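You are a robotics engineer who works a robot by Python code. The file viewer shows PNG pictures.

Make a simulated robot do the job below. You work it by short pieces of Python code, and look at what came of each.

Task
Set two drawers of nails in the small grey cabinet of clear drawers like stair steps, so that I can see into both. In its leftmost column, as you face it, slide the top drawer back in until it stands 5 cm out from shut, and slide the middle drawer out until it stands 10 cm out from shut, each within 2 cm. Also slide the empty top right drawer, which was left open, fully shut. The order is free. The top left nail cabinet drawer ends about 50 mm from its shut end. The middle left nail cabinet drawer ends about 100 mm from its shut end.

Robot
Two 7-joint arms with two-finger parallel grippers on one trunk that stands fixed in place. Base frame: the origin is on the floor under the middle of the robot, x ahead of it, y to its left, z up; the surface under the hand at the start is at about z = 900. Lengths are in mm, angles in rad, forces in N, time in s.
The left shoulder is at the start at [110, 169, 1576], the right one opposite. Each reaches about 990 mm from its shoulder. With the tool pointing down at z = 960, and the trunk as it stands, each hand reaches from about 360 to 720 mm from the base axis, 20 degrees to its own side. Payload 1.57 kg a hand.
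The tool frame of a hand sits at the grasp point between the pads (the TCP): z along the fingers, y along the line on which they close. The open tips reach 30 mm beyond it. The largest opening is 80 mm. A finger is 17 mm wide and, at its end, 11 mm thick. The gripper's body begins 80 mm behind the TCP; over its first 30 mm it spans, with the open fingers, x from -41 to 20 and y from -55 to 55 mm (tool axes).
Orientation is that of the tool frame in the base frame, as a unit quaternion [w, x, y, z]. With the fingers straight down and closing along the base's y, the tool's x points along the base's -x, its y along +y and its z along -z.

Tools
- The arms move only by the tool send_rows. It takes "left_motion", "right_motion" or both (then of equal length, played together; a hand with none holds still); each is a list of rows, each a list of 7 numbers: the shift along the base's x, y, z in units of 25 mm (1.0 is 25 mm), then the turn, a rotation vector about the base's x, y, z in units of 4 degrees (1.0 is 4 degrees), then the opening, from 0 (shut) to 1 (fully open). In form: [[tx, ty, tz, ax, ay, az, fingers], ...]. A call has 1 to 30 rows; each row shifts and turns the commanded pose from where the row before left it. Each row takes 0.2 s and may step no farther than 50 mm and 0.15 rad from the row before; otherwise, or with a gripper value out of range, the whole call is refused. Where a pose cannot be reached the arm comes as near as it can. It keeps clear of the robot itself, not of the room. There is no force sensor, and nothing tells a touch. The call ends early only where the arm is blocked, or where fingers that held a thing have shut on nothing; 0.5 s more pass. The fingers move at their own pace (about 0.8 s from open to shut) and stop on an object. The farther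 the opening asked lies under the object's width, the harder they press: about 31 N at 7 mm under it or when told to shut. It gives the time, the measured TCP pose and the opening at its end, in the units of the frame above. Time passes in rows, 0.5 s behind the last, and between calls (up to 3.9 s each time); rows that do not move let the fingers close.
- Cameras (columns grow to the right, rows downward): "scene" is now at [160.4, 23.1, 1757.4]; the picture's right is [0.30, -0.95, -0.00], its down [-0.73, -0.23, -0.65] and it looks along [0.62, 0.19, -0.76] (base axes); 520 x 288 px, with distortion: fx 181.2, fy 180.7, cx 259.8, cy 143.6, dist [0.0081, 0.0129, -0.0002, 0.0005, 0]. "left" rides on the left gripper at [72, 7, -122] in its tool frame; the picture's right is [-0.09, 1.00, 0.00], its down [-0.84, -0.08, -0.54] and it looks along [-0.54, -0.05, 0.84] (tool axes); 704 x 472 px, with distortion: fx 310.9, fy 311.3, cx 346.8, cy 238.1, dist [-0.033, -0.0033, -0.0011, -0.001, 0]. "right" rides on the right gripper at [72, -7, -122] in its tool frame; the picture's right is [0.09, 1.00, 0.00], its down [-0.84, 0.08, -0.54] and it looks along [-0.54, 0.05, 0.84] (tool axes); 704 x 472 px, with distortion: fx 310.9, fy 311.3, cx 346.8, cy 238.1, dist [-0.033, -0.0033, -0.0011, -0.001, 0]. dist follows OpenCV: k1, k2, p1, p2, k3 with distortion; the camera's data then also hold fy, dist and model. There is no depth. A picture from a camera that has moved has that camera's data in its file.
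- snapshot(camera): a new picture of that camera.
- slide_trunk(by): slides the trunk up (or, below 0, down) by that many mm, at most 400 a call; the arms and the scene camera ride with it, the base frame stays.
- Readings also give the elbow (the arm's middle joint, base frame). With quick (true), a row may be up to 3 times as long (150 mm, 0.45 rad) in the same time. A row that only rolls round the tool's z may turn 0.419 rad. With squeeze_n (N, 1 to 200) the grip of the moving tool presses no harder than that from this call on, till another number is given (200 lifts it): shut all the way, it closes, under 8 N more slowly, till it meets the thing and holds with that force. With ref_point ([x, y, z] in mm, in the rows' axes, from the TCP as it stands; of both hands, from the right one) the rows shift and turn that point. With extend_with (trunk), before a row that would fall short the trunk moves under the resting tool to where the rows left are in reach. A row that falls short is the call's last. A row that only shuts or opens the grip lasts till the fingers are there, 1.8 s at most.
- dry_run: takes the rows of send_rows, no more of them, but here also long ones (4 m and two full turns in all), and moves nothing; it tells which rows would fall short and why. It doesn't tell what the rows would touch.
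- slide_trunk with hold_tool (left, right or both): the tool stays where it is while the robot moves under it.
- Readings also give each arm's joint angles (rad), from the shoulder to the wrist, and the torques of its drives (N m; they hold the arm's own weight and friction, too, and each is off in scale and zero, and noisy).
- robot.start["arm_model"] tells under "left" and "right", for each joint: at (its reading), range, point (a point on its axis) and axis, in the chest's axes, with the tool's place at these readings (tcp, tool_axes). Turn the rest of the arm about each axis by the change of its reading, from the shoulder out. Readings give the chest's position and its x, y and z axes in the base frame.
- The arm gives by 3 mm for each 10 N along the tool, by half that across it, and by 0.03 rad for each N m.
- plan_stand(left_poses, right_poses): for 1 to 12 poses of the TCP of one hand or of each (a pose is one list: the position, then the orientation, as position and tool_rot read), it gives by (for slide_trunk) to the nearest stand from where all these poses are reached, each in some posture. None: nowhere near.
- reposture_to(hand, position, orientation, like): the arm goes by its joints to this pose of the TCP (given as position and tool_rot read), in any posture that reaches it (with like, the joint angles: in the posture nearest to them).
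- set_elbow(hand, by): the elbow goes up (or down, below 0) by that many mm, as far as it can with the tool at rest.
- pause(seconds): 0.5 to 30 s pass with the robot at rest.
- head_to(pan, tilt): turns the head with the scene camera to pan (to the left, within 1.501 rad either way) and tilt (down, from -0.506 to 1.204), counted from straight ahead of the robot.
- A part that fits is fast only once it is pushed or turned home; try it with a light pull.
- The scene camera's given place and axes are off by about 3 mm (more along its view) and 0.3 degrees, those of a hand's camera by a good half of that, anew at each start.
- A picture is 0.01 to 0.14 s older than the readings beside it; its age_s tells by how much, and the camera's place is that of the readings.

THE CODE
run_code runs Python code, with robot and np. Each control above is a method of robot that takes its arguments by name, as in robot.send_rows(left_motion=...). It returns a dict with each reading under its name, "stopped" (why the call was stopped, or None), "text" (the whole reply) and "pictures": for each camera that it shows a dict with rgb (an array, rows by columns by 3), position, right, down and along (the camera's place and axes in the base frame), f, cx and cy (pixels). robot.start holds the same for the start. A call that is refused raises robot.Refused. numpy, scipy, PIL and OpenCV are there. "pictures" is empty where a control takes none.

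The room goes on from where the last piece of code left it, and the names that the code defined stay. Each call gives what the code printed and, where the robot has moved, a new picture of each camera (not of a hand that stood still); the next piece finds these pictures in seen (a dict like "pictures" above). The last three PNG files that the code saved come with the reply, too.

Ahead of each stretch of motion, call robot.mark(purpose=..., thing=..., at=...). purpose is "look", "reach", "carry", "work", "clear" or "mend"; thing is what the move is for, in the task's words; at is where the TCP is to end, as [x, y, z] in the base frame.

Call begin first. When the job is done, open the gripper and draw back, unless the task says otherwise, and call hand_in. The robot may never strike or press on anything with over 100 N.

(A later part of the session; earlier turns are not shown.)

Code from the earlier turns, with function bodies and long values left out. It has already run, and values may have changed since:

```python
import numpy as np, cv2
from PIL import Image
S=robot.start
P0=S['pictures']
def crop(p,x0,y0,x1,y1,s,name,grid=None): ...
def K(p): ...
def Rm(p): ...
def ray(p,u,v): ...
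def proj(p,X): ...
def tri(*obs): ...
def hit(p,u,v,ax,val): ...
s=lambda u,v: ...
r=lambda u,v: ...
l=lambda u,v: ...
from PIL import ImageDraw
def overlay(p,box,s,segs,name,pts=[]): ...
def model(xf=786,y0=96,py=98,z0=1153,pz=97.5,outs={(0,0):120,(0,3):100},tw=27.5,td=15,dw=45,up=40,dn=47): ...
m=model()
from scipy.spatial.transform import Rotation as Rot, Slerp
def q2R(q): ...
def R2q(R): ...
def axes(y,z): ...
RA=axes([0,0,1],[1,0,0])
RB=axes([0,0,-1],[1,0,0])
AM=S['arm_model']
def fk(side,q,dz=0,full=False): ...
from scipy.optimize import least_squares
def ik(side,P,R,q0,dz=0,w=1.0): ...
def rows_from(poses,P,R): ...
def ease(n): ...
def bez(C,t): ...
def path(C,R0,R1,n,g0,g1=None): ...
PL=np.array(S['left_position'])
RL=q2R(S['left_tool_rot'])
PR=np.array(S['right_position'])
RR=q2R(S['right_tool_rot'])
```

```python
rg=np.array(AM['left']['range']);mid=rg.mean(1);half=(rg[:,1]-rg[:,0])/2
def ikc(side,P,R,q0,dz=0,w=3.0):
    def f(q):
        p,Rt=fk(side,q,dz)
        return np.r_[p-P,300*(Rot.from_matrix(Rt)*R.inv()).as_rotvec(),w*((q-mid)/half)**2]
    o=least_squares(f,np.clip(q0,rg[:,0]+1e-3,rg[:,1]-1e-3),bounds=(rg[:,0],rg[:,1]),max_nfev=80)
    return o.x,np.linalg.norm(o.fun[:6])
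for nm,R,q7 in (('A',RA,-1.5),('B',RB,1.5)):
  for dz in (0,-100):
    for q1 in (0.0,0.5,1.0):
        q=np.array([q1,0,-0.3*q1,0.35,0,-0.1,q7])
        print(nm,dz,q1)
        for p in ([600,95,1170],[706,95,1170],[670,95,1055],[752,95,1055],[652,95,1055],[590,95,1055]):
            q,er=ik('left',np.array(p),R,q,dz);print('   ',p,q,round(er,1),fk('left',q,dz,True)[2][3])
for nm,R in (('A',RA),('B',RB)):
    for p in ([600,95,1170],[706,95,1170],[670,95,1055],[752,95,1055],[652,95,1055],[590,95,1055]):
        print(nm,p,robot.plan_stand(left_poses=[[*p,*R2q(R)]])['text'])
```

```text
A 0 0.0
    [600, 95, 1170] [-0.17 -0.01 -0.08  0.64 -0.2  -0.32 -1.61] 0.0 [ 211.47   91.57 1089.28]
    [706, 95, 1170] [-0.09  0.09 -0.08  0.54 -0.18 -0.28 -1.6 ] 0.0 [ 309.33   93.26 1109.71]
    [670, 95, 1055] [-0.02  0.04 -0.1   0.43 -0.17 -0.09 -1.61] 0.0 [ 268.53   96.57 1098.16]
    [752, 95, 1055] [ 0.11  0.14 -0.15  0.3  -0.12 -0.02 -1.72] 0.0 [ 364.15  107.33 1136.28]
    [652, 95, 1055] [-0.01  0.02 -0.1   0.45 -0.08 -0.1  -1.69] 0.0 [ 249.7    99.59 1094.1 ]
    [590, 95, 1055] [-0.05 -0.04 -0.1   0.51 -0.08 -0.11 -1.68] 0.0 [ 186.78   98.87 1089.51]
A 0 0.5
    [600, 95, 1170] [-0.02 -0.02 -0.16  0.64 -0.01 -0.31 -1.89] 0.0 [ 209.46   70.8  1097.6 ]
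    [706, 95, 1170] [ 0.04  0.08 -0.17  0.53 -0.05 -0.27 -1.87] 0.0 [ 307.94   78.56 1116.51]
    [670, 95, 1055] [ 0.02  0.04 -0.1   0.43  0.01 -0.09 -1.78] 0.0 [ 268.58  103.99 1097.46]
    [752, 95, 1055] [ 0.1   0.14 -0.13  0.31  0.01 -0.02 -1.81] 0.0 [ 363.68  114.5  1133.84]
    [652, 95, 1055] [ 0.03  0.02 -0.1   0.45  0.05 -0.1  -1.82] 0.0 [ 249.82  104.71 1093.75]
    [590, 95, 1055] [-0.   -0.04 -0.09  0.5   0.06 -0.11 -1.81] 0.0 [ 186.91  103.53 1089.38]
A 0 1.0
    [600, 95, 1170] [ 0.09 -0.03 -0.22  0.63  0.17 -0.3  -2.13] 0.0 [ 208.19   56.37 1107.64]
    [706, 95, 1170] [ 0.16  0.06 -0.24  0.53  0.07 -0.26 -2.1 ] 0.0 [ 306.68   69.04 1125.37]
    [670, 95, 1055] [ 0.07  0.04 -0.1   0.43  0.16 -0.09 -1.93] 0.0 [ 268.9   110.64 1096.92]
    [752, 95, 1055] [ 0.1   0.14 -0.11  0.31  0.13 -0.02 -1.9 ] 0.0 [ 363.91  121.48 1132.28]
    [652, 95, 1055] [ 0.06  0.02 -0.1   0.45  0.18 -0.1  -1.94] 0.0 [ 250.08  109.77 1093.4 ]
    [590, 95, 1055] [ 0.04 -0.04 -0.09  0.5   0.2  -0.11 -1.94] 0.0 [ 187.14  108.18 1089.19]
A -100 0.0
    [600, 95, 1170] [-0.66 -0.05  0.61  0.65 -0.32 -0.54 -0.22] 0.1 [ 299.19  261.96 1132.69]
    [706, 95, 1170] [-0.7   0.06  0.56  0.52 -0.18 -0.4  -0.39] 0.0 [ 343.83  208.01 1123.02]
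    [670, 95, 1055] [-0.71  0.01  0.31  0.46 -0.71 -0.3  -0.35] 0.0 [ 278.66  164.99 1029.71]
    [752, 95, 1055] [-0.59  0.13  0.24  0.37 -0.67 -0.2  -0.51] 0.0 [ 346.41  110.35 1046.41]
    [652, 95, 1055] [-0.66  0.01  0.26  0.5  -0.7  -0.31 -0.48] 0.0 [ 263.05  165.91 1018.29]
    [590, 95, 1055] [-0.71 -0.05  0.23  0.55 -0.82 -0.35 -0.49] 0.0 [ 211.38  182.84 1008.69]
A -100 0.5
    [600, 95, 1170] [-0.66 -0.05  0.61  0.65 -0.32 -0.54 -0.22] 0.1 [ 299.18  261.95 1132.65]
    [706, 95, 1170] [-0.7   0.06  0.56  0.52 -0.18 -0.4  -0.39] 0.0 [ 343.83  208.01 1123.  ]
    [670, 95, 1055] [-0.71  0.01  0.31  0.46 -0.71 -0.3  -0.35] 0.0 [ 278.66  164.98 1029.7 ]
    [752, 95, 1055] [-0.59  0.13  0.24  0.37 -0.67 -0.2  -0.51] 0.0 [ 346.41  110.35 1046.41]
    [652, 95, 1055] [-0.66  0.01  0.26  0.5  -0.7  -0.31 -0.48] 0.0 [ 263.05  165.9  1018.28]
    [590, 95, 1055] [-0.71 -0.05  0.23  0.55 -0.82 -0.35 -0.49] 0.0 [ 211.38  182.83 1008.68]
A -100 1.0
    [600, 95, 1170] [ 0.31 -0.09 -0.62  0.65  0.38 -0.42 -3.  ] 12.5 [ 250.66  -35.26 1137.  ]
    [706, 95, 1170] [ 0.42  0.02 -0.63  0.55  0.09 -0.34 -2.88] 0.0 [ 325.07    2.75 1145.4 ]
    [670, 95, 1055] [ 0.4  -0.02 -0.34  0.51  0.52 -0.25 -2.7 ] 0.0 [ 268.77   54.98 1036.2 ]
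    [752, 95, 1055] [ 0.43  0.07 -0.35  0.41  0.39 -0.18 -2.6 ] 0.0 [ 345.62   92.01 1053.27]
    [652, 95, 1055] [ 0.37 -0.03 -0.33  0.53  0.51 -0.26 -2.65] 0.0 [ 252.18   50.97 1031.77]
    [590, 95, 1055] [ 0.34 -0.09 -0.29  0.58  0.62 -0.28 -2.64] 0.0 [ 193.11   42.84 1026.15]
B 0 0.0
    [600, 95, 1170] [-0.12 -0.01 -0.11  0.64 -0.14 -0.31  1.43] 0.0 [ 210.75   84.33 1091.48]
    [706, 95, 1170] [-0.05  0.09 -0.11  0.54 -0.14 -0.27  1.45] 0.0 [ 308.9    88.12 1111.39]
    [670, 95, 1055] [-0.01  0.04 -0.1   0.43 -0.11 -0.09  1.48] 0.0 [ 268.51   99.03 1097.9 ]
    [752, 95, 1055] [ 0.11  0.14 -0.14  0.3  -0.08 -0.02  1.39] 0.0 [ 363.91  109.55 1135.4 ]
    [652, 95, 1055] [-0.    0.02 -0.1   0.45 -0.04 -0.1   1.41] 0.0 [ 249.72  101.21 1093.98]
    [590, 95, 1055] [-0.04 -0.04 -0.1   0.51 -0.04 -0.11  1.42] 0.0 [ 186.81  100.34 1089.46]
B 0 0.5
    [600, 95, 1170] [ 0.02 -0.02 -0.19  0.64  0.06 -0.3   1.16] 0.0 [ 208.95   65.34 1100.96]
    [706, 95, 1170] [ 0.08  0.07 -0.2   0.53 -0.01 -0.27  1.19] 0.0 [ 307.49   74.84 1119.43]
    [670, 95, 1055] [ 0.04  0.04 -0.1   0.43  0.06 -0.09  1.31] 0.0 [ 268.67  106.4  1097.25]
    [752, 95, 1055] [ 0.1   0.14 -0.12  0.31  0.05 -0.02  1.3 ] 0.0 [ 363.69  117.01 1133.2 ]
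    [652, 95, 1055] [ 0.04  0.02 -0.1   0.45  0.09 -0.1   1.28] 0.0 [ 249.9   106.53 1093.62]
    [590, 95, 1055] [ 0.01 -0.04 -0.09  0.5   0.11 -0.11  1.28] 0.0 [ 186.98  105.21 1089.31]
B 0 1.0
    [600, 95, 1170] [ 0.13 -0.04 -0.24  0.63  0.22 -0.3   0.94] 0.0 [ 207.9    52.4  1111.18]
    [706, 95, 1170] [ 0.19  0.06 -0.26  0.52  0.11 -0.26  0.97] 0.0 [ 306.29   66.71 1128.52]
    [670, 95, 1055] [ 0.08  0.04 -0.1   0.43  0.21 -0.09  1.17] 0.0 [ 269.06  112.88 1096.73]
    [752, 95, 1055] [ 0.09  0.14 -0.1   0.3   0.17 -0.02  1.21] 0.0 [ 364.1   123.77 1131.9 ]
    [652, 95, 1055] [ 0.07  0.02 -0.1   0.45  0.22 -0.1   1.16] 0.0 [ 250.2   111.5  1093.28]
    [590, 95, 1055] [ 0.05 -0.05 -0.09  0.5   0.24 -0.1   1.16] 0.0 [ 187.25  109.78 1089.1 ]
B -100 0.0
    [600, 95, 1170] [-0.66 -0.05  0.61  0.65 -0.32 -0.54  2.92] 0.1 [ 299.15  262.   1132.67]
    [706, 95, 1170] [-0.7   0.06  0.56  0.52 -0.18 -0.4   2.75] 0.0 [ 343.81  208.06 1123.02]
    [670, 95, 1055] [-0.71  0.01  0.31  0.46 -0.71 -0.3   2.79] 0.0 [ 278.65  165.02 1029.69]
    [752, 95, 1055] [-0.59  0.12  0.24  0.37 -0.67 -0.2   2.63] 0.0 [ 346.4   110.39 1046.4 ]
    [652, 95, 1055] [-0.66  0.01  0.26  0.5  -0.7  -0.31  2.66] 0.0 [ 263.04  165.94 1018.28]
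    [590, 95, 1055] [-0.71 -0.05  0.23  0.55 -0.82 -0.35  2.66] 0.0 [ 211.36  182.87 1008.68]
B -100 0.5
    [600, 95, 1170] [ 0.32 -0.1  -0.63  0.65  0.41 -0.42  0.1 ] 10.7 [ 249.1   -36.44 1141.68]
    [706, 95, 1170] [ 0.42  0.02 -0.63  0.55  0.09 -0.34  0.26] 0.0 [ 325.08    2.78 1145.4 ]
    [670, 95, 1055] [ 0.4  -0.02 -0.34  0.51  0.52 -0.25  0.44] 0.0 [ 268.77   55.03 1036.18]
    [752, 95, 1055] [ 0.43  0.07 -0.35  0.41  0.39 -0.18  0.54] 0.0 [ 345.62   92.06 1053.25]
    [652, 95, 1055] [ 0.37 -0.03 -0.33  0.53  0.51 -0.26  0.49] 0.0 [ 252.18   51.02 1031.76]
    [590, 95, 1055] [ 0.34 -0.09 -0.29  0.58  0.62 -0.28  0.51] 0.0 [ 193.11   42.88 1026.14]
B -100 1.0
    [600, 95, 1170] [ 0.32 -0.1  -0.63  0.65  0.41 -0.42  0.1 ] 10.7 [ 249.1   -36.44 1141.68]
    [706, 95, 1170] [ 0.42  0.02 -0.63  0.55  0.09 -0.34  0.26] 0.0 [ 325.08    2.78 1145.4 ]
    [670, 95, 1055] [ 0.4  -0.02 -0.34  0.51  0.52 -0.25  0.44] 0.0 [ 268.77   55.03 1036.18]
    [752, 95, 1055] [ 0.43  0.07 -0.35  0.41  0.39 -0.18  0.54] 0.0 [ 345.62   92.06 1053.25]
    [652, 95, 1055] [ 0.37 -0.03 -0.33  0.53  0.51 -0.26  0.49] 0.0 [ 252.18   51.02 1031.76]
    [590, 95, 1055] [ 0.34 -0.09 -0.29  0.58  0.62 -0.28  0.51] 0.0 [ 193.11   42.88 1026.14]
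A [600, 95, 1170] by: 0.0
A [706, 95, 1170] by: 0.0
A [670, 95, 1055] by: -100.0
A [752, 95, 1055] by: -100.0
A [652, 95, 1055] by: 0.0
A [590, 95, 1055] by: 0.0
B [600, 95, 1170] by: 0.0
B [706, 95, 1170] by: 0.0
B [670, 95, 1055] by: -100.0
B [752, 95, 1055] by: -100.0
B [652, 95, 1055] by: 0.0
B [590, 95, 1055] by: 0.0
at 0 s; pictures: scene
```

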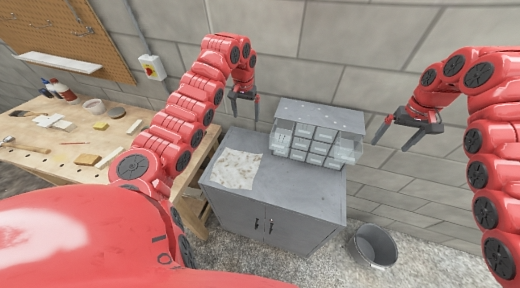

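```python
def jpath(side,qs,n,P0_,dz=0):
    q0=np.array(qs[0]);off=P0_-fk(side,q0,dz)[0];out=[]
    for t in ease(n):
        q=bez(qs,t);p,Rt=fk(side,q,dz)
        out.append((p+off*(1-t),Rot.from_matrix(Rt),float(np.clip(1-t,0,1))))
    return out
qL=np.array(S['left_joint angles']);qR=np.array(S['right_joint angles'])
for nm,R,q7 in (('A',RA,-1.5),('B',RB,1.5)):
    qe,er=ik('left',np.array([590,95,1153]),R,np.array([0.1,0,-0.15,0.6,0,-0.3,q7]))
    print(nm,qe,er)
    ps=jpath('left',[qL,qe],24,PL)
    for p,r_,g in ps[::2]: print('  ',p,'tip',p+r_.apply([0,0,30]),r_.apply([0,0,1]))
    rows=rows_from(ps,PL,RL)
    print(np.abs(np.linalg.norm(np.array(rows)[:,3:6],axis=1)).max()*4)
    ps2=ps+[(np.array(p),R,0) for p in ([691,95,1153],[660,95,1153],[690,95,1055],[752,95,1055],[652,95,1055],[590,95,1055])]
    print(robot.dry_run(left_motion=rows_from(ps2,PL,RL))['text'])
```

```text
A [-0.11 -0.03 -0.11  0.63 -0.12 -0.28 -1.72] 0.0016714509407149915
   [ 687.08  229.35 1287.72] tip [ 688.63  228.33 1257.77] [ 0.05 -0.03 -1.  ]
   [ 723.86  200.03 1277.82] tip [ 729.15  196.25 1248.54] [ 0.18 -0.13 -0.98]
   [ 763.22  166.18 1266.01] tip [ 772.77  159.33 1238.41] [ 0.32 -0.23 -0.92]
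   [ 798.39  133.47 1250.72] tip [ 812.28  124.06 1225.85] [ 0.46 -0.31 -0.83]
   [ 822.86  107.05 1229.52] tip [ 840.86   96.38 1208.02] [ 0.6  -0.36 -0.72]
   [ 831.08   89.79 1201.8 ] tip [ 852.71   79.52 1183.72] [ 0.72 -0.34 -0.6 ]
   [ 819.84   81.77 1170.97] tip [ 844.44   73.32 1156.03] [ 0.82 -0.28 -0.5 ]
   [ 789.88   81.01 1143.86] tip [ 816.71   75.15 1131.77] [ 0.89 -0.2  -0.4 ]
   [ 746.19   84.49 1127.17] tip [ 774.53   81.2  1117.9 ] [ 0.94 -0.11 -0.31]
   [ 696.25   89.11 1123.85] tip [ 725.53   87.77 1117.47] [ 0.98 -0.04 -0.21]
   [ 647.58   92.73 1131.91] tip [ 677.38   92.46 1128.39] [ 0.99 -0.01 -0.12]
   [ 606.34   94.61 1145.87] tip [ 636.33   94.64 1144.85] [ 1.    0.   -0.03]
7.155506528130097
every row is in reach
B [-0.07 -0.03 -0.13  0.63 -0.06 -0.28  1.35] 0.0012527457373223711
   [ 686.92  229.16 1287.6 ] tip [ 688.45  228.1  1257.66] [ 0.05 -0.04 -1.  ]
   [ 723.28  199.29 1277.6 ] tip [ 728.55  195.37 1248.33] [ 0.18 -0.13 -0.98]
   [ 762.19  164.73 1266.05] tip [ 771.7   157.61 1238.5 ] [ 0.32 -0.24 -0.92]
   [ 797.01  131.26 1251.58] tip [ 810.85  121.43 1226.84] [ 0.46 -0.33 -0.82]
   [ 821.38  104.2  1231.72] tip [ 839.33   92.95 1210.48] [ 0.6  -0.38 -0.71]
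   [ 829.87   86.55 1205.51] tip [ 851.48   75.56 1187.84] [ 0.72 -0.37 -0.59]
   [ 819.22   78.43 1175.82] tip [ 843.84   69.19 1161.39] [ 0.82 -0.31 -0.48]
   [ 789.92   77.82 1149.  ] tip [ 816.79   71.17 1137.45] [ 0.9  -0.22 -0.39]
   [ 746.65   81.69 1131.66] tip [ 775.05   77.71 1122.85] [ 0.95 -0.13 -0.29]
   [ 696.78   86.97 1127.05] tip [ 726.1   85.1 1121. ] [ 0.98 -0.06 -0.2 ]
   [ 647.93   91.45 1133.64] tip [ 677.74   90.86 1130.29] [ 0.99 -0.02 -0.11]
   [ 606.45   94.22 1146.34] tip [ 636.43   94.15 1145.38] [ 1.   -0.   -0.03]
7.3628999303967895
every row is in reach
at 0 s; pictures: scene
```

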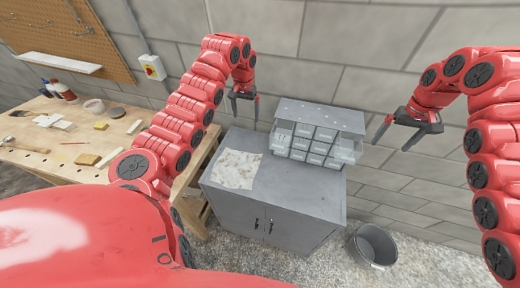

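```python
def sd(p,lo,hi):
    d=np.maximum(np.array(lo)-p,p-np.array(hi));return np.linalg.norm(np.maximum(d,0),axis=-1)+np.minimum(d.max(-1),0)
def boxes(tl=120,tr=100,ml=0):
    return [([770,-250,900],[960,150,1202]),([770-tl,50,1105],[786,140,1192]),([770-tr,-242,1105],[786,-152,1192]),([770-ml,50,1007],[786,140,1095]),([400,-300,0],[960,450,910]),([955,-2000,0],[1100,2000,3000])]
def handpts(g):
    h=40*g+12
    return np.array([[x,y,z] for x in(-9,9) for y in(-h,h) for z in(30,0,-40,-80)]+[[x,y,z] for x in(-41,20) for y in(-55,0,55) for z in(-80,-110,-150)]+[[95,y,z] for y in(-25,35) for z in(-105,-145)],float)
def clear(ps,B):
    return np.array([min(sd(p+r_.apply(handpts(g)),*b).min() for b in B) for p,r_,g in ps])
def Lpath(C,n,pe,roll,yaw=0):
    out=[]
    for t in ease(n):
        pit=90*bez([0,pe,1],t);ro=roll*t;ya=yaw*4*t*(1-t)
        R=Rot.from_euler('z',ya,degrees=True)*Rot.from_euler('y',-pit,degrees=True)*axes([0,1,0],[0,0,-1])*Rot.from_euler('z',ro,degrees=True)
        out.append((bez(C,t),R,float(np.clip(1-1.6*t,0,1))))
    return out
E=[595,95,1153]
tail=[(np.array(p),RA,0) for p in ([691,95,1153],[665,95,1153],[680,95,1055],[752,95,1055],[652,95,1055],[590,95,1055])]
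for C in ([PL,[620,200,1190],E],[PL,[650,220,1160],E],[PL,[660,230,1120],E],[PL,[690,240,1200],[610,170,1140],E]):
  for pe in (0.5,0.7):
    ps=Lpath(C,20,pe,90)
    assert (ps[-1][1]*RA.inv()).magnitude()<1e-3
    print(C[1:-1],pe,clear(ps,boxes()).min().round(1),robot.dry_run(left_motion=rows_from(ps+tail,PL,RL))['text'][:230])
for a in (0,20,35,45):
    R=Rot.from_euler('y',-a,degrees=True)*axes([0,1,0],[0,0,-1])
    ps=path([PR,[625,-220,1240],[625,-196,1175]],RR,R,10,1,0)
    t2=[(np.array(p),R,0) for p in ([700,-196,1175],[760,-196,1175],[690,-200,1220])]
    print(a,clear(ps,boxes()).min().round(1),robot.dry_run(right_motion=rows_from(ps+t2,PR,RR))['text'][:230])
```

```text
[[620, 200, 1190]] 0.5 7.1 left hand would fall short: row 3, 4, 5, 6, 7, 8, 9, 10, 11, 12, 13, 14, 15, 16, 17, 18, 19, 20, 21, 22, 23, 24, 25, 26 (row 3: joint 3, 6 at its end (1 is at the shoulder); short by 5.0 mm and 0.052 rad; another posture of the ar
[[620, 200, 1190]] 0.7 7.6 left hand would fall short: row 3, 4, 5, 6, 7, 8, 9, 10, 11, 12, 13, 14, 15, 16, 17, 18, 19, 20, 21, 22, 23, 24, 25, 26 (row 3: joint 3, 6 at its end (1 is at the shoulder); short by 9.0 mm and 0.105 rad; another posture of the ar
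[[650, 220, 1160]] 0.5 1.1 left hand would fall short: row 4, 5, 6, 7, 8, 9, 10, 11, 12, 13, 14, 15, 16, 17, 18, 19, 20, 21, 22, 23, 24, 25, 26 (row 4: joint 3, 6 at its end (1 is at the shoulder); short by 13.0 mm and 0.122 rad; another posture of the arm 
[[650, 220, 1160]] 0.7 1.7 left hand would fall short: row 3, 4, 5, 6, 7, 8, 9, 10, 11, 12, 13, 14, 15, 16, 17, 18, 19, 20, 21, 22, 23, 24, 25, 26 (row 3: joint 3, 6 at its end (1 is at the shoulder); short by 6.0 mm and 0.07 rad; another posture of the arm
[[660, 230, 1120]] 0.5 -0.1 left hand would fall short: row 4, 5, 6, 7, 8, 9, 10, 11, 12, 13, 14, 15, 16, 17, 18, 19, 20, 21, 22, 23, 24, 25, 26 (row 4: joint 3, 6 at its end (1 is at the shoulder); short by 15.0 mm and 0.122 rad; another posture of the arm 
[[660, 230, 1120]] 0.7 -0.1 left hand would fall short: row 3, 4, 5, 6, 7, 8, 9, 10, 11, 12, 13, 14, 15, 16, 17, 18, 19, 20, 21, 22, 23, 24, 25, 26 (row 3: joint 3, 6 at its end (1 is at the shoulder); short by 10.0 mm and 0.087 rad; another posture of the a
[[690, 240, 1200], [610, 170, 1140]] 0.5 6.2 left hand would fall short: row 4, 5, 6, 7, 8, 9, 10, 11, 12, 13, 14, 15, 16, 17, 18, 19, 20, 21, 22, 23, 24, 25, 26 (row 4: joint 3, 6 at its end (1 is at the shoulder); short by 10.0 mm and 0.087 rad; another posture of the arm 
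[[690, 240, 1200], [610, 170, 1140]] 0.7 6.5 left hand would fall short: row 3, 4, 5, 6, 7, 8, 9, 10, 11, 12, 13, 14, 15, 16, 17, 18, 19, 20, 21, 22, 23, 24, 25, 26 (row 3: joint 3, 6 at its end (1 is at the shoulder); short by 5.0 mm and 0.052 rad; another posture of the ar
0 33.5 right hand would fall short: row 5, 6, 7, 8, 9, 10, 12 (row 5: joint 3, 6 at its end (1 is at the shoulder); short by 19.0 mm and 0.0 rad; another posture of the arm reaches the last pose; with extend_with the robot looks for a pl
20 26.3 right hand would fall short: row 3, 4, 5, 6, 7, 8, 9, 10, 11, 12 (row 3: joint 3, 6 at its end (1 is at the shoulder); short by 14.0 mm and 0.035 rad; another posture of the arm reaches the last pose; with extend_with the robot lo
35 20.4 right hand would fall short: row 2, 3, 4, 5, 6, 7, 8, 9, 10, 11, 12, 13 (row 2: joint 3, 6 at its end (1 is at the shoulder); short by 3.0 mm and 0.017 rad; another posture of the arm reaches the last pose; with extend_with the ro
45 17.4 right hand would fall short: row 2, 3, 4, 5, 6, 7, 8, 9, 10, 11, 12, 13 (row 2: joint 3, 6 at its end (1 is at the shoulder); short by 7.0 mm and 0.035 rad; another posture of the arm reaches the last pose; with extend_with the ro
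at 0 s; pictures: scene
```

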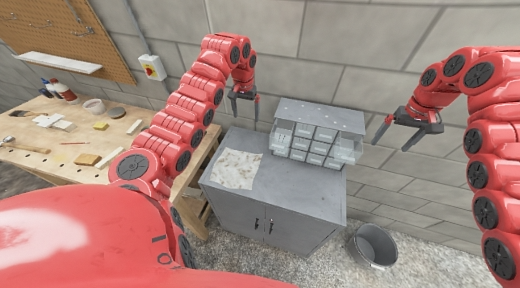

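```python
def Ry(a): c,s_=np.cos(a),np.sin(a);return np.array([[c,0,s_],[0,1,0],[-s_,0,c]])
def Rx(a): c,s_=np.cos(a),np.sin(a);return np.array([[1,0,0],[0,c,-s_],[0,s_,c]])
def Rz(a): c,s_=np.cos(a),np.sin(a);return np.array([[c,-s_,0],[s_,c,0],[0,0,1]])
def chain(side,q,G):
    sg=1 if side=='left' else -1
    L12,d2,L23,d3,L34,d4,L45,L56,d6,L67,L7t=G
    p=np.array([104.7,169.4*sg,85.9]);R=Ry(-0.0033)@Rz(sg*q[0]);pts=[p];allp=[p]
    def grp(p,R,L,d,n,Rq):
        hs=[]
        for k in range(n):
            p=p-R[:,2]*(L if k==0 else d);hs.append(p);R=R@Rq
        pts.append(np.mean(hs,0));allp.extend(hs);return p,R
    p,R=grp(p,R,L12,d2,3,Ry(-q[1]))
    p,R=grp(p,R,L23,d3,2,Rx(sg*q[2]))
    p,R=grp(p,R,L34,d4,4,Ry(-q[3]))
    p,R=grp(p,R,L45,0,1,Rz(sg*q[4]))
    p,R=grp(p,R,L56,d6,3,Ry(-q[5]))
    p,R=grp(p,R,L67,0,1,Rz(sg*q[6]))
    p=p-R[:,2]*L7t
    return p,R@np.diag([-1,1,-1]),np.array(pts),np.array(allp)
def f(G):
    r_=[]
    for sd_ in('left','right'):
        m=AM[sd_];p,R,pts,_=chain(sd_,m['at'],G);r_+=[(pts-m['point']).ravel(),p-m['tcp']]
    return np.concatenate(r_)
o=least_squares(f,[80,90,60,60,60,55,50,90,50,40,155]);G=o.x;print(G,np.abs(o.fun).max());print(o.fun.reshape(-1,3))
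for sd_ in('left','right'): print(chain(sd_,AM[sd_]['at'],G)[1].T)
```

```text
[  77.18   66.6    45.64   55.93  -16.29  159.19 -169.06   67.54   46.3    48.75  155.  ] 35.79481015230954
[[  0.    -0.1    0.  ]
 [-27.21 -30.    31.6 ]
 [-25.83  -9.25 -11.55]
 [ -8.7    0.45  -2.1 ]
 [ 17.62   3.81 -29.83]
 [-23.89  10.49  13.54]
 [ 10.62   4.96  -1.59]
 [ 10.68   4.99  -1.59]
 [  0.    -0.2    0.  ]
 [-21.9   35.79  27.65]
 [-23.24  10.16 -15.91]
 [ -8.29  -0.92  -4.21]
 [ 16.6   -9.2  -26.57]
 [-24.87 -15.83  16.88]
 [  9.58 -10.26   1.7 ]
 [  9.57 -10.2    1.7 ]]
[[-1.   -0.   -0.01]
 [-0.    1.   -0.  ]
 [ 0.01 -0.   -1.  ]]
[[-1.   -0.   -0.01]
 [-0.    1.    0.  ]
 [ 0.01  0.   -1.  ]]
at 0 s; pictures: none, as the robot has not moved
```

```python
def chain(side,q,G):
    sg=1 if side=='left' else -1
    L12,d2,L23,d3,L34,d4,L45,L56,d6,L67,L7t=G
    p=np.array([104.7,169.4*sg,85.9]);R=Ry(-0.0033)@Rz(sg*q[0]);pts=[p];allp=[p]
    def grp(p,R,L,d,n,Rq):
        hs=[]
        for k in range(n):
            p=p-R[:,2]*(L if k==0 else d);hs.append(p);R=R@Rq
        pts.append(hs[-1]);allp.extend(hs);return p,R
    p,R=grp(p,R,L12,d2,3,Ry(-q[1]))
    p,R=grp(p,R,L23,d3,2,Rx(sg*q[2]))
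    p,R=grp(p,R,L34,d4,4,Ry(-q[3]))
    p,R=grp(p,R,L45,0,1,Rz(sg*q[4]))
    p,R=grp(p,R,L56,d6,3,Ry(-q[5]))
    p,R=grp(p,R,L67,0,1,Rz(sg*q[6]))
    p=p-R[:,2]*L7t
    return p,R@np.diag([-1,1,-1]),np.array(pts),np.array(allp)
o=least_squares(f,[80,58,58,58,58,58,58,58,58,60,155]);G=o.x;print(G,np.abs(o.fun).max())
Cc=np.array(S['chest axes']).T;cc=np.array(S['chest position'])
def fk(side,q,dz=0,full=False):
    p,R,pts,al=chain(side,q,G);c=cc+[0,0,dz]
    if full: return Cc@p+c,Cc@R,pts@Cc.T+c,al@Cc.T+c
    return Cc@p+c,Cc@R
print(fk('left',qL)[0],PL,fk('right',qR)[0],PR)
for dz in (0,-50,-100):
  for q1 in (0.0,0.8):
    q=np.array([q1,0,-0.4*q1,0.35,0,-0.1,-1.5]);print(dz,q1)
    for p in ([600,95,1153],[691,95,1153],[670,95,1055],[752,95,1055],[652,95,1055],[590,95,1055]):
        q,er=ik('left',np.array(p),RA,q,dz);print('   ',p,q,round(er,1),fk('left',q,dz,True)[2][3])
```

```text
[ 85.06  57.53  57.63  57.61  57.67  57.55  57.58  54.54  57.59  60.   155.  ] 0.20000000000001705
[ 666.92  243.94 1295.13] [ 671.7  240.9 1291.9] [ 641.9  -267.71 1326.09] [ 644.7 -269.5 1322.5]
0 0.0
    [600, 95, 1153] [-0.19 -0.08 -0.21  0.52 -0.34 -0.08 -1.65] 0.0 [ 161.69   91.76 1113.37]
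    [691, 95, 1153] [-0.04  0.02 -0.19  0.43 -0.33 -0.07 -1.63] 0.0 [ 251.59   93.05 1119.11]
    [670, 95, 1055] [ 0.08  0.01 -0.19  0.33 -0.29  0.07 -1.67] 0.0 [ 230.82   98.46 1090.05]
    [752, 95, 1055] [ 0.21  0.12 -0.22  0.2  -0.13  0.12 -1.85] 0.0 [ 318.9   111.48 1112.67]
    [652, 95, 1055] [ 0.02 -0.01 -0.17  0.35 -0.14  0.06 -1.78] 0.0 [ 212.25  101.5  1086.13]
    [590, 95, 1055] [-0.05 -0.07 -0.17  0.41 -0.14  0.06 -1.77] 0.0 [ 149.87  100.85 1083.8 ]
0 0.8
    [600, 95, 1153] [-0.17 -0.08 -0.23  0.52 -0.22 -0.08 -1.81] 0.0 [ 161.39   85.76 1115.9 ]
    [691, 95, 1153] [-0.02  0.02 -0.22  0.43 -0.21 -0.06 -1.79] 0.0 [ 251.33   87.88 1121.44]
    [670, 95, 1055] [ 0.05  0.01 -0.18  0.33 -0.17  0.07 -1.76] 0.0 [ 230.67  101.53 1088.76]
    [752, 95, 1055] [ 0.16  0.12 -0.19  0.21 -0.04  0.12 -1.88] 0.0 [ 318.49  113.03 1110.81]
    [652, 95, 1055] [ 0.01 -0.01 -0.16  0.35 -0.06  0.06 -1.84] 0.0 [ 212.21  103.43 1085.44]
    [590, 95, 1055] [-0.07 -0.07 -0.17  0.41 -0.06  0.06 -1.84] 0.0 [ 149.85  102.75 1083.21]
-50 0.0
    [600, 95, 1153] [-0.28 -0.07 -0.19  0.57 -0.43 -0.16 -1.56] 0.0 [ 173.09   96.18 1076.13]
    [691, 95, 1153] [-0.13  0.03 -0.15  0.48 -0.38 -0.14 -1.53] 0.0 [ 261.54   97.92 1082.6 ]
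    [670, 95, 1055] [-0.01  0.   -0.19  0.4  -0.4  -0.01 -1.55] 0.0 [ 227.71   95.06 1052.4 ]
    [752, 95, 1055] [ 0.2   0.09 -0.26  0.28 -0.38  0.04 -1.68] 0.0 [ 310.75   97.31 1075.45]
    [652, 95, 1055] [-0.03 -0.02 -0.19  0.42 -0.32 -0.01 -1.63] 0.0 [ 209.75   94.7  1050.41]
    [590, 95, 1055] [-0.12 -0.09 -0.2   0.47 -0.32 -0.01 -1.64] 0.0 [ 147.77   94.62 1049.41]
-50 0.8
    [600, 95, 1153] [-0.25 -0.07 -0.27  0.57 -0.28 -0.14 -1.84] 0.0 [ 170.61   76.48 1084.84]
    [691, 95, 1153] [-0.07  0.03 -0.23  0.48 -0.25 -0.13 -1.8 ] 0.0 [ 259.46   80.   1090.09]
    [670, 95, 1055] [-0.    0.   -0.19  0.4  -0.2  -0.   -1.75] 0.0 [ 227.71   94.56 1052.61]
    [752, 95, 1055] [ 0.16  0.1  -0.23  0.28 -0.19  0.04 -1.83] 0.0 [ 310.59   99.88 1073.3 ]
    [652, 95, 1055] [-0.03 -0.02 -0.19  0.42 -0.15 -0.01 -1.81] 0.0 [ 209.75   93.97 1050.7 ]
    [590, 95, 1055] [-0.12 -0.09 -0.21  0.47 -0.16 -0.01 -1.81] 0.0 [ 147.77   93.71 1049.74]
-100 0.0
    [600, 95, 1153] [-0.34 -0.05 -0.13  0.62 -0.45 -0.24 -1.49] 0.0 [ 193.59  104.55 1039.31]
    [691, 95, 1153] [-0.2   0.05 -0.1   0.52 -0.37 -0.22 -1.47] 0.0 [ 278.27  105.27 1049.01]
    [670, 95, 1055] [-0.12  0.   -0.15  0.46 -0.47 -0.08 -1.42] 0.0 [ 232.16  101.33 1013.46]
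    [752, 95, 1055] [ 0.04  0.09 -0.19  0.35 -0.55 -0.04 -1.39] 0.0 [ 310.9    98.96 1033.39]
    [652, 95, 1055] [-0.14 -0.02 -0.15  0.47 -0.47 -0.09 -1.42] 0.0 [ 214.6   101.58 1011.51]
    [590, 95, 1055] [-0.23 -0.09 -0.18  0.53 -0.51 -0.09 -1.44] 0.0 [ 152.66  100.96 1011.13]
-100 0.8
    [600, 95, 1153] [-0.34 -0.05 -0.26  0.62 -0.38 -0.21 -1.8 ] 0.0 [ 186.58   71.92 1052.25]
    [691, 95, 1153] [-0.13  0.04 -0.23  0.52 -0.31 -0.2  -1.77] 0.0 [ 273.15   76.28 1059.15]
    [670, 95, 1055] [-0.07 -0.   -0.2   0.45 -0.27 -0.07 -1.71] 0.0 [ 231.26   89.76 1017.76]
    [752, 95, 1055] [ 0.09  0.09 -0.23  0.35 -0.33 -0.04 -1.69] 0.0 [ 310.52   92.78 1036.95]
    [652, 95, 1055] [-0.1  -0.02 -0.2   0.47 -0.27 -0.08 -1.71] 0.0 [ 213.63   89.41 1015.94]
    [590, 95, 1055] [-0.2  -0.09 -0.23  0.53 -0.29 -0.08 -1.73] 0.0 [ 151.68   88.87 1015.75]
at 0 s; pictures: none, as the robot has not moved
```

```python
mult=np.array([1,3,2,4,1,3,1.])
def optpath(side,q0,P0_,PE,RE,qe,B,n=16,cl=35,gf=lambda t:float(np.clip(1-1.8*t,0,1)),wj=40,marg=0.03):
    q0=np.array(q0);off=P0_-fk(side,q0)[0];T=np.linspace(0,1,15)
    x0=np.concatenate([q0+(qe-q0)*k/4 for k in (1,2,3,4)])
    lo=np.tile(rg[:,0]+marg,4);hi=np.tile(rg[:,1]-marg,4)
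    def f(x):
        Q=[q0]+list(x.reshape(4,7));qs=np.array([bez(Q,t) for t in T]);F=[fk(side,q) for q in qs]
        P=np.array([a[0]+off*(1-t) for a,t in zip(F,T)]);Rs=np.array([a[1] for a in F])
        c=np.array([min(sd(p+handpts(gf(t))@R.T,*b).min() for b in B) for p,R,t in zip(P,Rs,T)])
        return np.r_[np.diff(P,axis=0).ravel(),80*np.diff(Rs,axis=0).ravel(),wj*(np.diff(qs,axis=0)*mult).ravel(),5*np.maximum(cl-c,0),20*(P[-1]-PE),4000*(Rs[-1]-RE.as_matrix()).ravel()]
    o=least_squares(f,np.clip(x0,lo+1e-4,hi-1e-4),bounds=(lo,hi),max_nfev=40)
    Q=[q0]+list(o.x.reshape(4,7));out=[]
    pe,Re=fk(side,Q[-1]);dR=(RE*Rot.from_matrix(Re).inv()).as_rotvec()
    for t in ease(n):
        p,R=fk(side,bez(Q,t));out.append((p+off*(1-t)+(PE-pe)*t,Rot.from_rotvec(dR*t)*Rot.from_matrix(R),gf(t)))
    return out,Q
EL=np.array([590,95,1153.])
qe,_=ik('left',EL,RA,np.array([0,0,-0.1,0.5,0,-0.1,-1.6]))
psL,QL=optpath('left',qL,PL,EL,RA,qe,boxes(),n=20,cl=30)
for p,r_,g in psL[::2]: print(p,r_.apply([0,0,1]),round(g,2))
print(QL[-1],clear(psL,boxes()))
print(robot.dry_run(left_motion=rows_from(psL+tail,PL,RL))['text'])
RRs={}
for a in (20,35,50):
    R=Rot.from_euler('y',-a,degrees=True)*axes([0,1,0],[0,0,-1])
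    ER=np.array([635,-196.5,1165.])-R.apply([0,0,30])
    qe,er=ik('right',ER,R,np.array([0.3,0.3,-0.2,0.3,0,-0.5,0]))
    ps,Q=optpath('right',qR,PR,ER,R,qe,boxes(),n=12,cl=25);RRs[a]=(ps,R,ER)
    print(a,er,Q[-1],clear(ps,boxes()))
    for p,r_,g in ps[::2]: print('  ',p,r_.apply([0,0,1]),round(g,2))
    t2=[(ER+d,R,0) for d in ([50,0,0],[100,0,0],[147,0,0],[80,0,40])]
    print(robot.dry_run(right_motion=rows_from(ps+t2,PR,RR))['text'][:230])
```

```text
[ 689.3   231.65 1278.82] [ 0.08 -0.03 -1.  ] 0.95
[ 724.28  204.61 1264.06] [ 0.27 -0.12 -0.96] 0.81
[ 745.6   173.39 1264.18] [ 0.48 -0.21 -0.85] 0.63
[ 748.13  137.51 1265.14] [ 0.66 -0.27 -0.7 ] 0.43
[ 733.01   94.68 1258.29] [ 0.8  -0.28 -0.54] 0.21
[ 701.02   52.08 1244.44] [ 0.89 -0.25 -0.38] 0.0
[ 657.91   22.09 1227.42] [ 0.95 -0.22 -0.23] 0.0
[ 617.23   15.06 1207.5 ] [ 0.98 -0.18 -0.11] 0.0
[ 592.78   34.24 1184.3 ] [ 0.99 -0.13 -0.03] 0.0
[ 587.83   73.08 1161.92] [ 1.   -0.05 -0.  ] 0.0
[-0.19 -0.09 -0.24  0.53 -0.23 -0.07 -1.81] [70.77 57.39 47.66 43.45 44.11 41.79 37.96 38.35 37.86 32.99 29.38 31.92 34.75 37.93 33.79 28.48 27.09 30.8  31.72 30.  ]
every row is in reach
20 0.01708061413447512 [ 0.32  0.21 -0.6   0.48 -1.21 -0.65 -0.59] [98.98 86.27 68.06 50.5  38.35 32.99 34.3  38.89 46.77 43.58 26.21 26.54]
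   [ 655.76 -268.48 1320.71] [ 0.06 -0.01 -1.  ] 0.91
   [ 688.22 -263.35 1290.53] [ 0.19  0.02 -0.98] 0.63
   [ 717.75 -248.3  1261.19] [ 0.36  0.02 -0.93] 0.29
   [ 689.59 -238.03 1257.87] [ 0.44 -0.08 -0.89] 0.0
   [ 639.66 -215.5  1263.83] [ 0.45 -0.1  -0.89] 0.0
   [ 627.6  -199.08 1230.8 ] [ 0.41 -0.04 -0.91] 0.0
every row is in reach
35 0.019137171328219866 [ 0.1   0.17 -0.48  0.58 -1.   -0.65 -0.71] [94.84 81.51 66.45 51.42 38.89 30.82 28.82 30.9  30.13 20.17 11.77 27.63]
   [ 658.69 -270.33 1315.44] [ 0.07  0.01 -1.  ] 0.91
   [ 696.83 -266.   1287.39] [ 0.25  0.06 -0.97] 0.63
   [ 724.82 -254.45 1259.99] [ 0.43  0.08 -0.9 ] 0.29
   [ 712.07 -245.29 1250.42] [ 0.55  0.03 -0.84] 0.0
   [ 674.92 -227.14 1251.46] [ 0.62  0.   -0.78] 0.0
   [ 636.42 -204.06 1218.8 ] [ 0.61  0.   -0.79] 0.0
every row is in reach
50 0.02523037361713196 [ 0.12  0.1   0.6   0.62  0.99 -0.47  0.73] [100.67  99.63  80.76  68.13  56.96  49.47  48.65  51.45  51.47  40.    24.74  29.21]
   [ 654.26 -275.78 1316.19] [ 0.07  0.11 -0.99] 0.91
   [ 685.05 -261.61 1309.19] [ 0.27  0.5  -0.82] 0.63
   [ 693.44 -252.73 1285.28] [ 0.47  0.7  -0.55] 0.29
   [ 662.34 -242.9  1269.24] [ 0.61  0.57 -0.55] 0.0
   [ 639.12 -222.46 1270.06] [ 0.73  0.29 -0.61] 0.0
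   [ 623.98 -203.08 1222.85] [ 0.78  0.06 -0.62] 0.0
every row is in reach
at 0 s; pictures: scene
```

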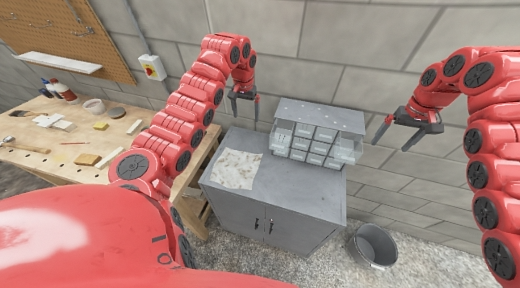

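```python
def optpath2(side,q0,P0_,tipE,RE,qe,B,n=16,cl=30,gf=lambda t:float(np.clip(1-1.8*t,0,1)),wj=15,wr=60,marg=0.02,x0=None,wR=4000,nf=60,extra=None):
    q0=np.array(q0);off=P0_-fk(side,q0)[0];T=np.linspace(0,1,21)
    if x0 is None:x0=np.concatenate([q0+(qe-q0)*k/4 for k in (1,2,3,4)])
    lo=np.tile(rg[:,0]+marg,4);hi=np.tile(rg[:,1]-marg,4);HP=np.array([handpts(gf(t)) for t in T])
    def f(x):
        Q=[q0]+list(x.reshape(4,7));qs=np.array([bez(Q,t) for t in T]);F=[fk(side,q) for q in qs]
        P=np.array([a[0]+off*(1-t) for a,t in zip(F,T)]);Rs=np.array([a[1] for a in F])
        W=P[:,None]+np.einsum('tij,tkj->tki',Rs,HP)
        c=np.min([sd(W,*b).min(1) for b in B],0)
        return np.r_[np.diff(P,axis=0).ravel(),2*np.diff(P,2,axis=0).ravel(),wr*np.diff(Rs,axis=0).ravel(),wj*(np.diff(qs,axis=0)*mult).ravel(),3*np.maximum(cl-c,0),10*(P[-1]+30*Rs[-1][:,2]-tipE),wR*(Rs[-1]-RE.as_matrix()).ravel()]
    o=least_squares(f,np.clip(x0,lo+1e-4,hi-1e-4),bounds=(lo,hi),max_nfev=nf,x_scale='jac')
    Q=[q0]+list(o.x.reshape(4,7));out=[]
    pe,Re=fk(side,Q[-1]);dR=(RE*Rot.from_matrix(Re).inv()).as_rotvec()*(wR>500);Rf=Rot.from_rotvec(dR)*Rot.from_matrix(Re)
    PE=tipE-Rf.apply([0,0,30])
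    for t in ease(n):
        p,R=fk(side,bez(Q,t));out.append((p+off*(1-t)+(PE-pe)*t,Rot.from_rotvec(dR*t)*Rot.from_matrix(R),gf(t)))
    return out,Q,o.cost
import time;t0=time.time()
Bl=boxes()+[([650,-300,1100],[960,150,1300])]
psL2,QL2,c=optpath2('left',qL,PL,EL+[30,0,0],RA,QL[-1],Bl,n=20,cl=30,wR=1500,x0=np.array([[0.8,0.5,-0.45,0.1,0.2,-0.66,0],[0.7,0.2,-0.35,0.35,0,-0.6,-0.8],[0.4,-0.05,-0.25,0.55,0,-0.3,-1.4],QL[-1]]).ravel())
for p,r_,g in psL2[1::2]: print(p,r_.apply([0,0,1]),round(g,2))
print(c,QL2[-1],clear(psL2,boxes()))
print(robot.dry_run(left_motion=rows_from(psL2+tail,PL,RL))['text'],time.time()-t0)
R20=Rot.from_euler('y',-20,degrees=True)*axes([0,1,0],[0,0,-1])
psR,QR,c=optpath2('right',qR,PR,np.array([637,-196.5,1143.]),R20,np.array([0.5,0.25,-0.55,0.4,-0.8,-0.65,-0.3]),boxes(),n=12,cl=22,wR=10,gf=lambda t:float(np.clip(1-2.2*t,0,1)))
for p,r_,g in psR: print(p,r_.apply([0,0,1]),r_.apply([0,1,0]),round(g,2))
print(c,QR[-1],clear(psR,boxes()))
t2=[(psR[-1][0]+d,psR[-1][1],0) for d in ([50,0,0],[100,0,0],[130,0,0],[80,0,40])]
print(robot.dry_run(right_motion=rows_from(psR+t2,PR,RR))['text'][:230],time.time()-t0)
```

```text
[ 678.71  240.28 1277.52] [ 0.06 -0.22 -0.97] 0.88
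[ 685.96  240.89 1259.17] [ 0.19 -0.46 -0.87] 0.73
[ 686.08  240.07 1240.4 ] [ 0.39 -0.64 -0.66] 0.54
[ 672.89  234.7  1223.76] [ 0.6  -0.69 -0.4 ] 0.32
[ 645.93  222.13 1205.75] [ 0.78 -0.6  -0.19] 0.1
[ 614.43  200.45 1186.78] [ 0.88 -0.46 -0.07] 0.0
[ 592.86  173.27 1173.23] [ 0.94 -0.33 -0.03] 0.0
[ 587.71  144.04 1164.52] [ 0.97 -0.22 -0.02] 0.0
[ 590.59  115.65 1156.3 ] [ 0.99 -0.11 -0.02] 0.0
[ 590.   95. 1153.] [1. 0. 0.] 0.0
4511.531163772208 [-0.06 -0.1  -0.42  0.52  0.63 -0.11 -2.98] [83.39 81.62 79.31 76.19 72.42 68.36 64.47 61.09 56.74 50.8  43.88 36.94 34.52 35.14 34.05 31.6  29.27 28.22 28.32 30.  ]
every row is in reach 5.038715839385986
[ 657.98 -267.2  1319.26] [ 0.07  0.   -1.  ] [-0.  1.  0.] 0.89
[ 678.44 -264.6  1312.72] [ 0.16 -0.01 -0.99] [ 0.01  1.   -0.01] 0.74
[ 703.75 -261.33 1304.23] [ 0.26 -0.03 -0.96] [ 0.03  1.   -0.02] 0.55
[ 728.47 -256.67 1296.43] [ 0.36 -0.07 -0.93] [ 0.06  1.   -0.05] 0.35
[ 746.71 -250.35 1292.05] [ 0.44 -0.11 -0.89] [ 0.09  0.99 -0.08] 0.13
[ 755.   -243.19 1292.09] [ 0.5  -0.14 -0.86] [ 0.11  0.99 -0.1 ] 0.0
[ 752.82 -236.03 1294.27] [ 0.53 -0.15 -0.83] [ 0.12  0.99 -0.1 ] 0.0
[ 741.52 -228.57 1293.1 ] [ 0.55 -0.13 -0.82] [ 0.12  0.99 -0.08] 0.0
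[ 722.63 -220.08 1281.5 ] [ 0.55 -0.1  -0.83] [ 0.12  0.99 -0.04] 0.0
[ 696.55 -210.54 1254.4 ] [ 0.52 -0.07 -0.85] [ 0.13  0.99 -0.01] 0.0
[ 663.13 -201.16 1213.71] [ 0.46 -0.06 -0.89] [0.14 0.99 0.  ] 0.0
[ 625.83 -194.15 1170.74] [ 0.37 -0.08 -0.92] [ 0.15  0.99 -0.02] 0.0
7883.2885171105245 [ 0.27  0.21 -0.56  0.47 -1.19 -0.65 -0.42] [98.04 89.38 80.14 71.59 60.32 59.02 61.64 63.01 59.17 32.08 -0.71 22.91]
every row is in reach 9.387009382247925
at 0 s; pictures: scene
```

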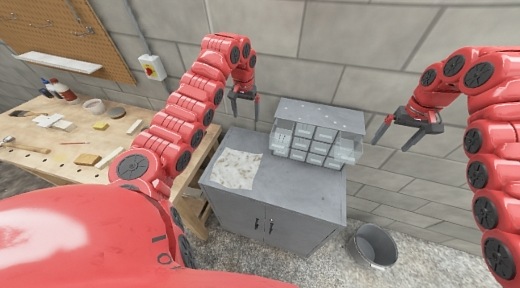

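```python
x0=np.array(QL2[1:]).copy();x0[:,6]=[0.2,0.3,0.5,0.6]
psLB,QLB,c=optpath2('left',qL,PL,EL+[30,0,0],RB,None,Bl,n=20,cl=32,wR=1500,x0=x0.ravel(),marg=0.03)
for p,r_,g in psLB[1::2]: print(p,r_.apply([0,0,1]),r_.apply([1,0,0]),round(g,2))
print(c,QLB[-1],clear(psLB,boxes()))
tailB=[(p,RB,0) for p,_,_ in tail]
print(robot.dry_run(left_motion=rows_from(psLB+tailB,PL,RL))['text'])
for t in np.linspace(0,1,6): F=fk('left',bez(QLB,t),0,True);print(bez(QLB,t),F[3].max(0),F[3].min(0))
RRs={}
Br=boxes()+[([675,-240,1100],[960,150,1270])]
for a,zt in ((30,1143),(50,1172),(90,1172)):
    R=Rot.from_euler('y',-a,degrees=True)*axes([0,1,0],[0,0,-1])
    if a==90:R=RA
    ps,Q,c=optpath2('right',qR,PR,np.array([635,-196.5,zt]),R,None,Br,n=16,cl=25,wR=1500,x0=np.array(QLB[1:]).ravel(),marg=0.02)
    RRs[a]=(ps,Q)
    for p,r_,g in ps[1::2]: print('  ',p,r_.apply([0,0,1]),r_.apply([1,0,0]),round(g,2))
    print(a,c,Q[-1],clear(ps,boxes()))
    t2=[(ps[-1][0]+d,ps[-1][1],0) for d in ([50,0,0],[100,0,0],[150,0,0],[80,0,0])]
    print(robot.dry_run(right_motion=rows_from(ps+t2,PR,RR))['text'][:230])
```

```text
[ 672.83  238.03 1279.28] [ 0.02 -0.26 -0.97] [-1.   -0.03 -0.01] 0.88
[ 675.21  236.11 1262.91] [ 0.12 -0.55 -0.82] [-0.99 -0.1  -0.08] 0.73
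[ 671.57  235.18 1245.01] [ 0.3  -0.76 -0.57] [-0.95 -0.24 -0.18] 0.54
[ 656.86  229.28 1230.55] [ 0.52 -0.81 -0.27] [-0.85 -0.46 -0.25] 0.32
[ 632.39  215.26 1216.97] [ 0.72 -0.7  -0.04] [-0.68 -0.69 -0.24] 0.1
[ 605.02  192.27 1199.13] [ 0.85 -0.53  0.06] [-0.51 -0.84 -0.17] 0.0
[ 586.14  165.04 1181.46] [ 0.92 -0.38  0.06] [-0.37 -0.92 -0.11] 0.0
[ 583.03  138.82 1168.8 ] [ 0.97 -0.26  0.04] [-0.25 -0.96 -0.07] 0.0
[ 588.71  114.41 1159.7 ] [ 0.99 -0.13  0.02] [-0.13 -0.99 -0.03] 0.0
[ 590.   95. 1153.] [ 1. -0. -0.] [-0. -1. -0.] 0.0
3408.5100640295973 [-0.03 -0.11 -0.45  0.52  0.7  -0.12  0.03] [84.09 83.13 82.44 81.73 80.67 79.04 76.63 69.97 60.9  51.67 42.89 37.68 36.84 38.84 37.05 35.06 32.71 30.13 29.02 30.  ]
every row is in reach
[ 0.83  0.6  -0.45  0.09  0.2  -0.69  0.16] [ 666.83  297.01 1576.57] [ 110.72  171.13 1423.05]
[ 0.99  0.43 -0.35  0.18  0.65 -0.67  0.11] [ 640.43  414.69 1576.57] [ 110.72  171.13 1355.17]
[ 1.07  0.18 -0.36  0.34  0.83 -0.64  0.06] [ 562.63  420.82 1576.57] [ 110.72  171.13 1214.2 ]
[ 0.93 -0.02 -0.39  0.48  0.86 -0.58  0.01] [ 479.71  319.78 1576.57] [ 107.19  123.34 1152.34]
[ 0.54 -0.12 -0.42  0.55  0.82 -0.43 -0.02] [ 434.41  219.14 1576.57] [  73.38   54.88 1146.46]
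[-0.03 -0.11 -0.45  0.52  0.7  -0.12  0.03] [ 434.68  172.39 1576.57] [  45.12   35.71 1151.32]
   [ 654.61 -287.15 1308.54] [ 0.11  0.31 -0.94] [-0.99 -0.03 -0.13] 0.85
   [ 666.96 -304.73 1287.17] [ 0.33  0.56 -0.76] [-0.92  0.02 -0.38] 0.63
   [ 674.41 -310.52 1255.  ] [ 0.56  0.59 -0.58] [-0.77  0.13 -0.62] 0.38
   [ 669.77 -307.79 1218.7 ] [ 0.72  0.45 -0.53] [-0.65  0.17 -0.74] 0.1
   [ 648.12 -299.05 1185.98] [ 0.73  0.26 -0.62] [-0.67  0.12 -0.74] 0.0
   [ 626.29 -270.01 1169.24] [ 0.65  0.15 -0.75] [-0.76  0.04 -0.65] 0.0
   [ 618.36 -228.78 1169.04] [ 0.56  0.07 -0.83] [-0.83 -0.01 -0.56] 0.0
   [ 620.   -196.5  1168.98] [ 0.5   0.   -0.87] [-0.87  0.   -0.5 ] 0.0
30 3290.7992703648447 [ 0.16  0.18 -0.47  0.55 -0.96 -0.66 -0.65] [102.86 103.52  98.87  90.    77.03  61.22  45.97  38.32  40.18  37.3   29.46  21.85  24.9   26.88  27.65  27.21]
every row is in reach
   [ 662.63 -287.25 1309.91] [ 0.17  0.32 -0.93] [-0.98  0.02 -0.17] 0.85
   [ 679.64 -303.69 1295.8 ] [ 0.44  0.54 -0.72] [-0.89  0.12 -0.45] 0.63
   [ 682.34 -307.29 1269.66] [ 0.68  0.51 -0.53] [-0.7   0.22 -0.68] 0.38
   [ 666.58 -303.9  1238.3 ] [ 0.8   0.32 -0.5 ] [-0.58  0.22 -0.78] 0.1
   [ 637.67 -293.64 1212.24] [ 0.8   0.14 -0.58] [-0.6   0.16 -0.79] 0.0
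   [ 614.16 -262.45 1197.82] [ 0.75  0.04 -0.66] [-0.66  0.07 -0.74] 0.0
   [ 607.67 -224.3  1194.4 ] [ 0.73  0.   -0.68] [-0.68  0.   -0.73] 0.0
   [ 612.02 -196.5  1191.28] [ 0.77  0.   -0.64] [-0.64 -0.   -0.77] 0.0
50 8673.387983482526 [ 0.05  0.12 -0.61  0.63 -0.95 -0.52 -0.89] [102.93 103.99 100.95  95.59  88.65  73.8   58.01  46.48  40.95  37.03  30.28  28.36  33.08  34.23  32.12  29.21]
every row is in reach
   [ 648.3  -272.74 1310.49] [ 0.06  0.35 -0.94] [-1.    0.04 -0.05] 0.85
   [ 651.96 -277.99 1295.37] [ 0.24  0.69 -0.68] [-0.97  0.17 -0.16] 0.63
   [ 645.21 -280.64 1277.46] [ 0.48  0.82 -0.31] [-0.87  0.42 -0.25] 0.38
   [ 629.46 -270.29 1257.38] [ 0.71  0.71 -0.03] [-0.69  0.68 -0.25] 0.1
   [ 614.23 -250.91 1231.72] [0.87 0.5  0.05] [-0.49  0.86 -0.16] 0.0
   [ 607.51 -229.86 1205.41] [0.95 0.3  0.01] [-0.3   0.95 -0.09] 0.0
   [ 608.33 -210.4  1185.84] [ 0.99  0.14 -0.02] [-0.14  0.99 -0.04] 0.0
   [ 605.  -196.5 1172. ] [ 1. -0.  0.] [0. 1. 0.] 0.0
90 2512.108657428901 [ 0.28 -0.09 -0.29  0.55  0.64 -0.22  0.44] [104.29  99.09  83.64  70.61  61.04  55.69  53.33  52.24  48.79  39.16  32.8   30.84  31.02  30.85  31.69  35.  ]
every row is in reach
at 0 s; pictures: scene
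```

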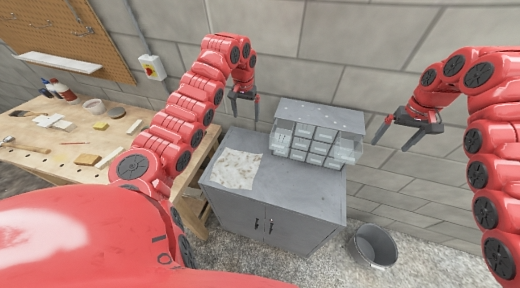

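```python
def resample(ps,P,R,g,dp=30,dr=0.125):
    Ps=np.array([P]+[p for p,_,_ in ps]);Rs=Rot.concatenate([R]+[r_ for _,r_,_ in ps])
    ds=np.maximum(np.linalg.norm(np.diff(Ps,axis=0),axis=1)/dp,(Rs[1:]*Rs[:-1].inv()).magnitude()/dr);sc=np.r_[0,np.cumsum(ds)]
    n=int(np.ceil(sc[-1]+1.3));w=np.ones(n);w[0]=0.5;w[-1]=0.45;w[-2]=0.8
    u=np.minimum(np.cumsum(w)/w.sum()*sc[-1],sc[-1]);sl=Slerp(sc,Rs)
    return [(np.array([np.interp(x,sc,Ps[:,k]) for k in range(3)]),sl(x),g) for x in u]
ps,Q,c=optpath2('right',qR,PR,np.array([642,-196.5,1174]),RA,None,Br,n=40,cl=27,wR=1500,x0=np.array(RRs[90][1][1:]).ravel(),marg=0.03)
psR=resample(ps,PR,RR,0.0)
rows=rows_from(psR,PR,RR);print(len(rows),clear([(p,r_,max(0,1-i/7)) for i,(p,r_,g) in enumerate(psR)],boxes()))
d=robot.dry_run(right_motion=rows+[[2,0,0,0,0,0,0]]*3)['text'];print(d)
def show(o):
    print(o['stopped']);print(o['text'])
if d.startswith('every row') and clear(psR,boxes()).min()>22:
    robot.mark(purpose='reach',thing='empty top right drawer',at=[float(v) for v in psR[-1][0]])
    o=robot.send_rows(right_motion=rows);show(o)
    cmdR=(psR[-1][0],psR[-1][1])
```

```text
23 [102.92 104.12 101.51  92.07  84.65  79.49  76.57  74.89  71.6   68.69  66.01  63.38  60.45  57.03  52.66  47.35  41.02  32.15  27.36  27.03  26.78
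  26.97  28.  ]
every row is in reach
None
t: 5.3
left_position: [672.4, 241.8, 1292.3]
left_tool_rot: [-0.001, -0.001, 1.0, -0.001]
left_opening: 79.8
left_joint angles: [0.82, 0.593, -0.445, 0.098, 0.188, -0.696, 0.154]
left_joint torques: [0.78, 12.4, 1.42, 3.08, 0.03, 0.01, 0.0]
left_elbow: [477.7, 271.6, 1508.5]
right_position: [610.4, -198.3, 1174.7]
right_tool_rot: [0.5, 0.501, 0.5, 0.5]
right_opening: 0.0
right_joint angles: [0.374, -0.101, -0.51, 0.543, 0.592, -0.291, 0.049]
right_joint torques: [-0.25, 7.1, -3.76, 2.85, 1.32, -0.05, 0.1]
right_elbow: [215.4, -62.8, 1167.7]
right joints allow a turn about the tool's z of: [3.142, -6.283]
trunk travel left (down, up): [-890.0, 0.0]
chest position: [3.0, 0.3, 1489.4]
chest axes: [[1.0, 0.0, -0.0026], [0.0, 1.0, -0.0006], [0.0026, 0.0006, 1.0]]
head pan, tilt: [0.302, 0.864]
at 5 s; pictures: scene, right
```

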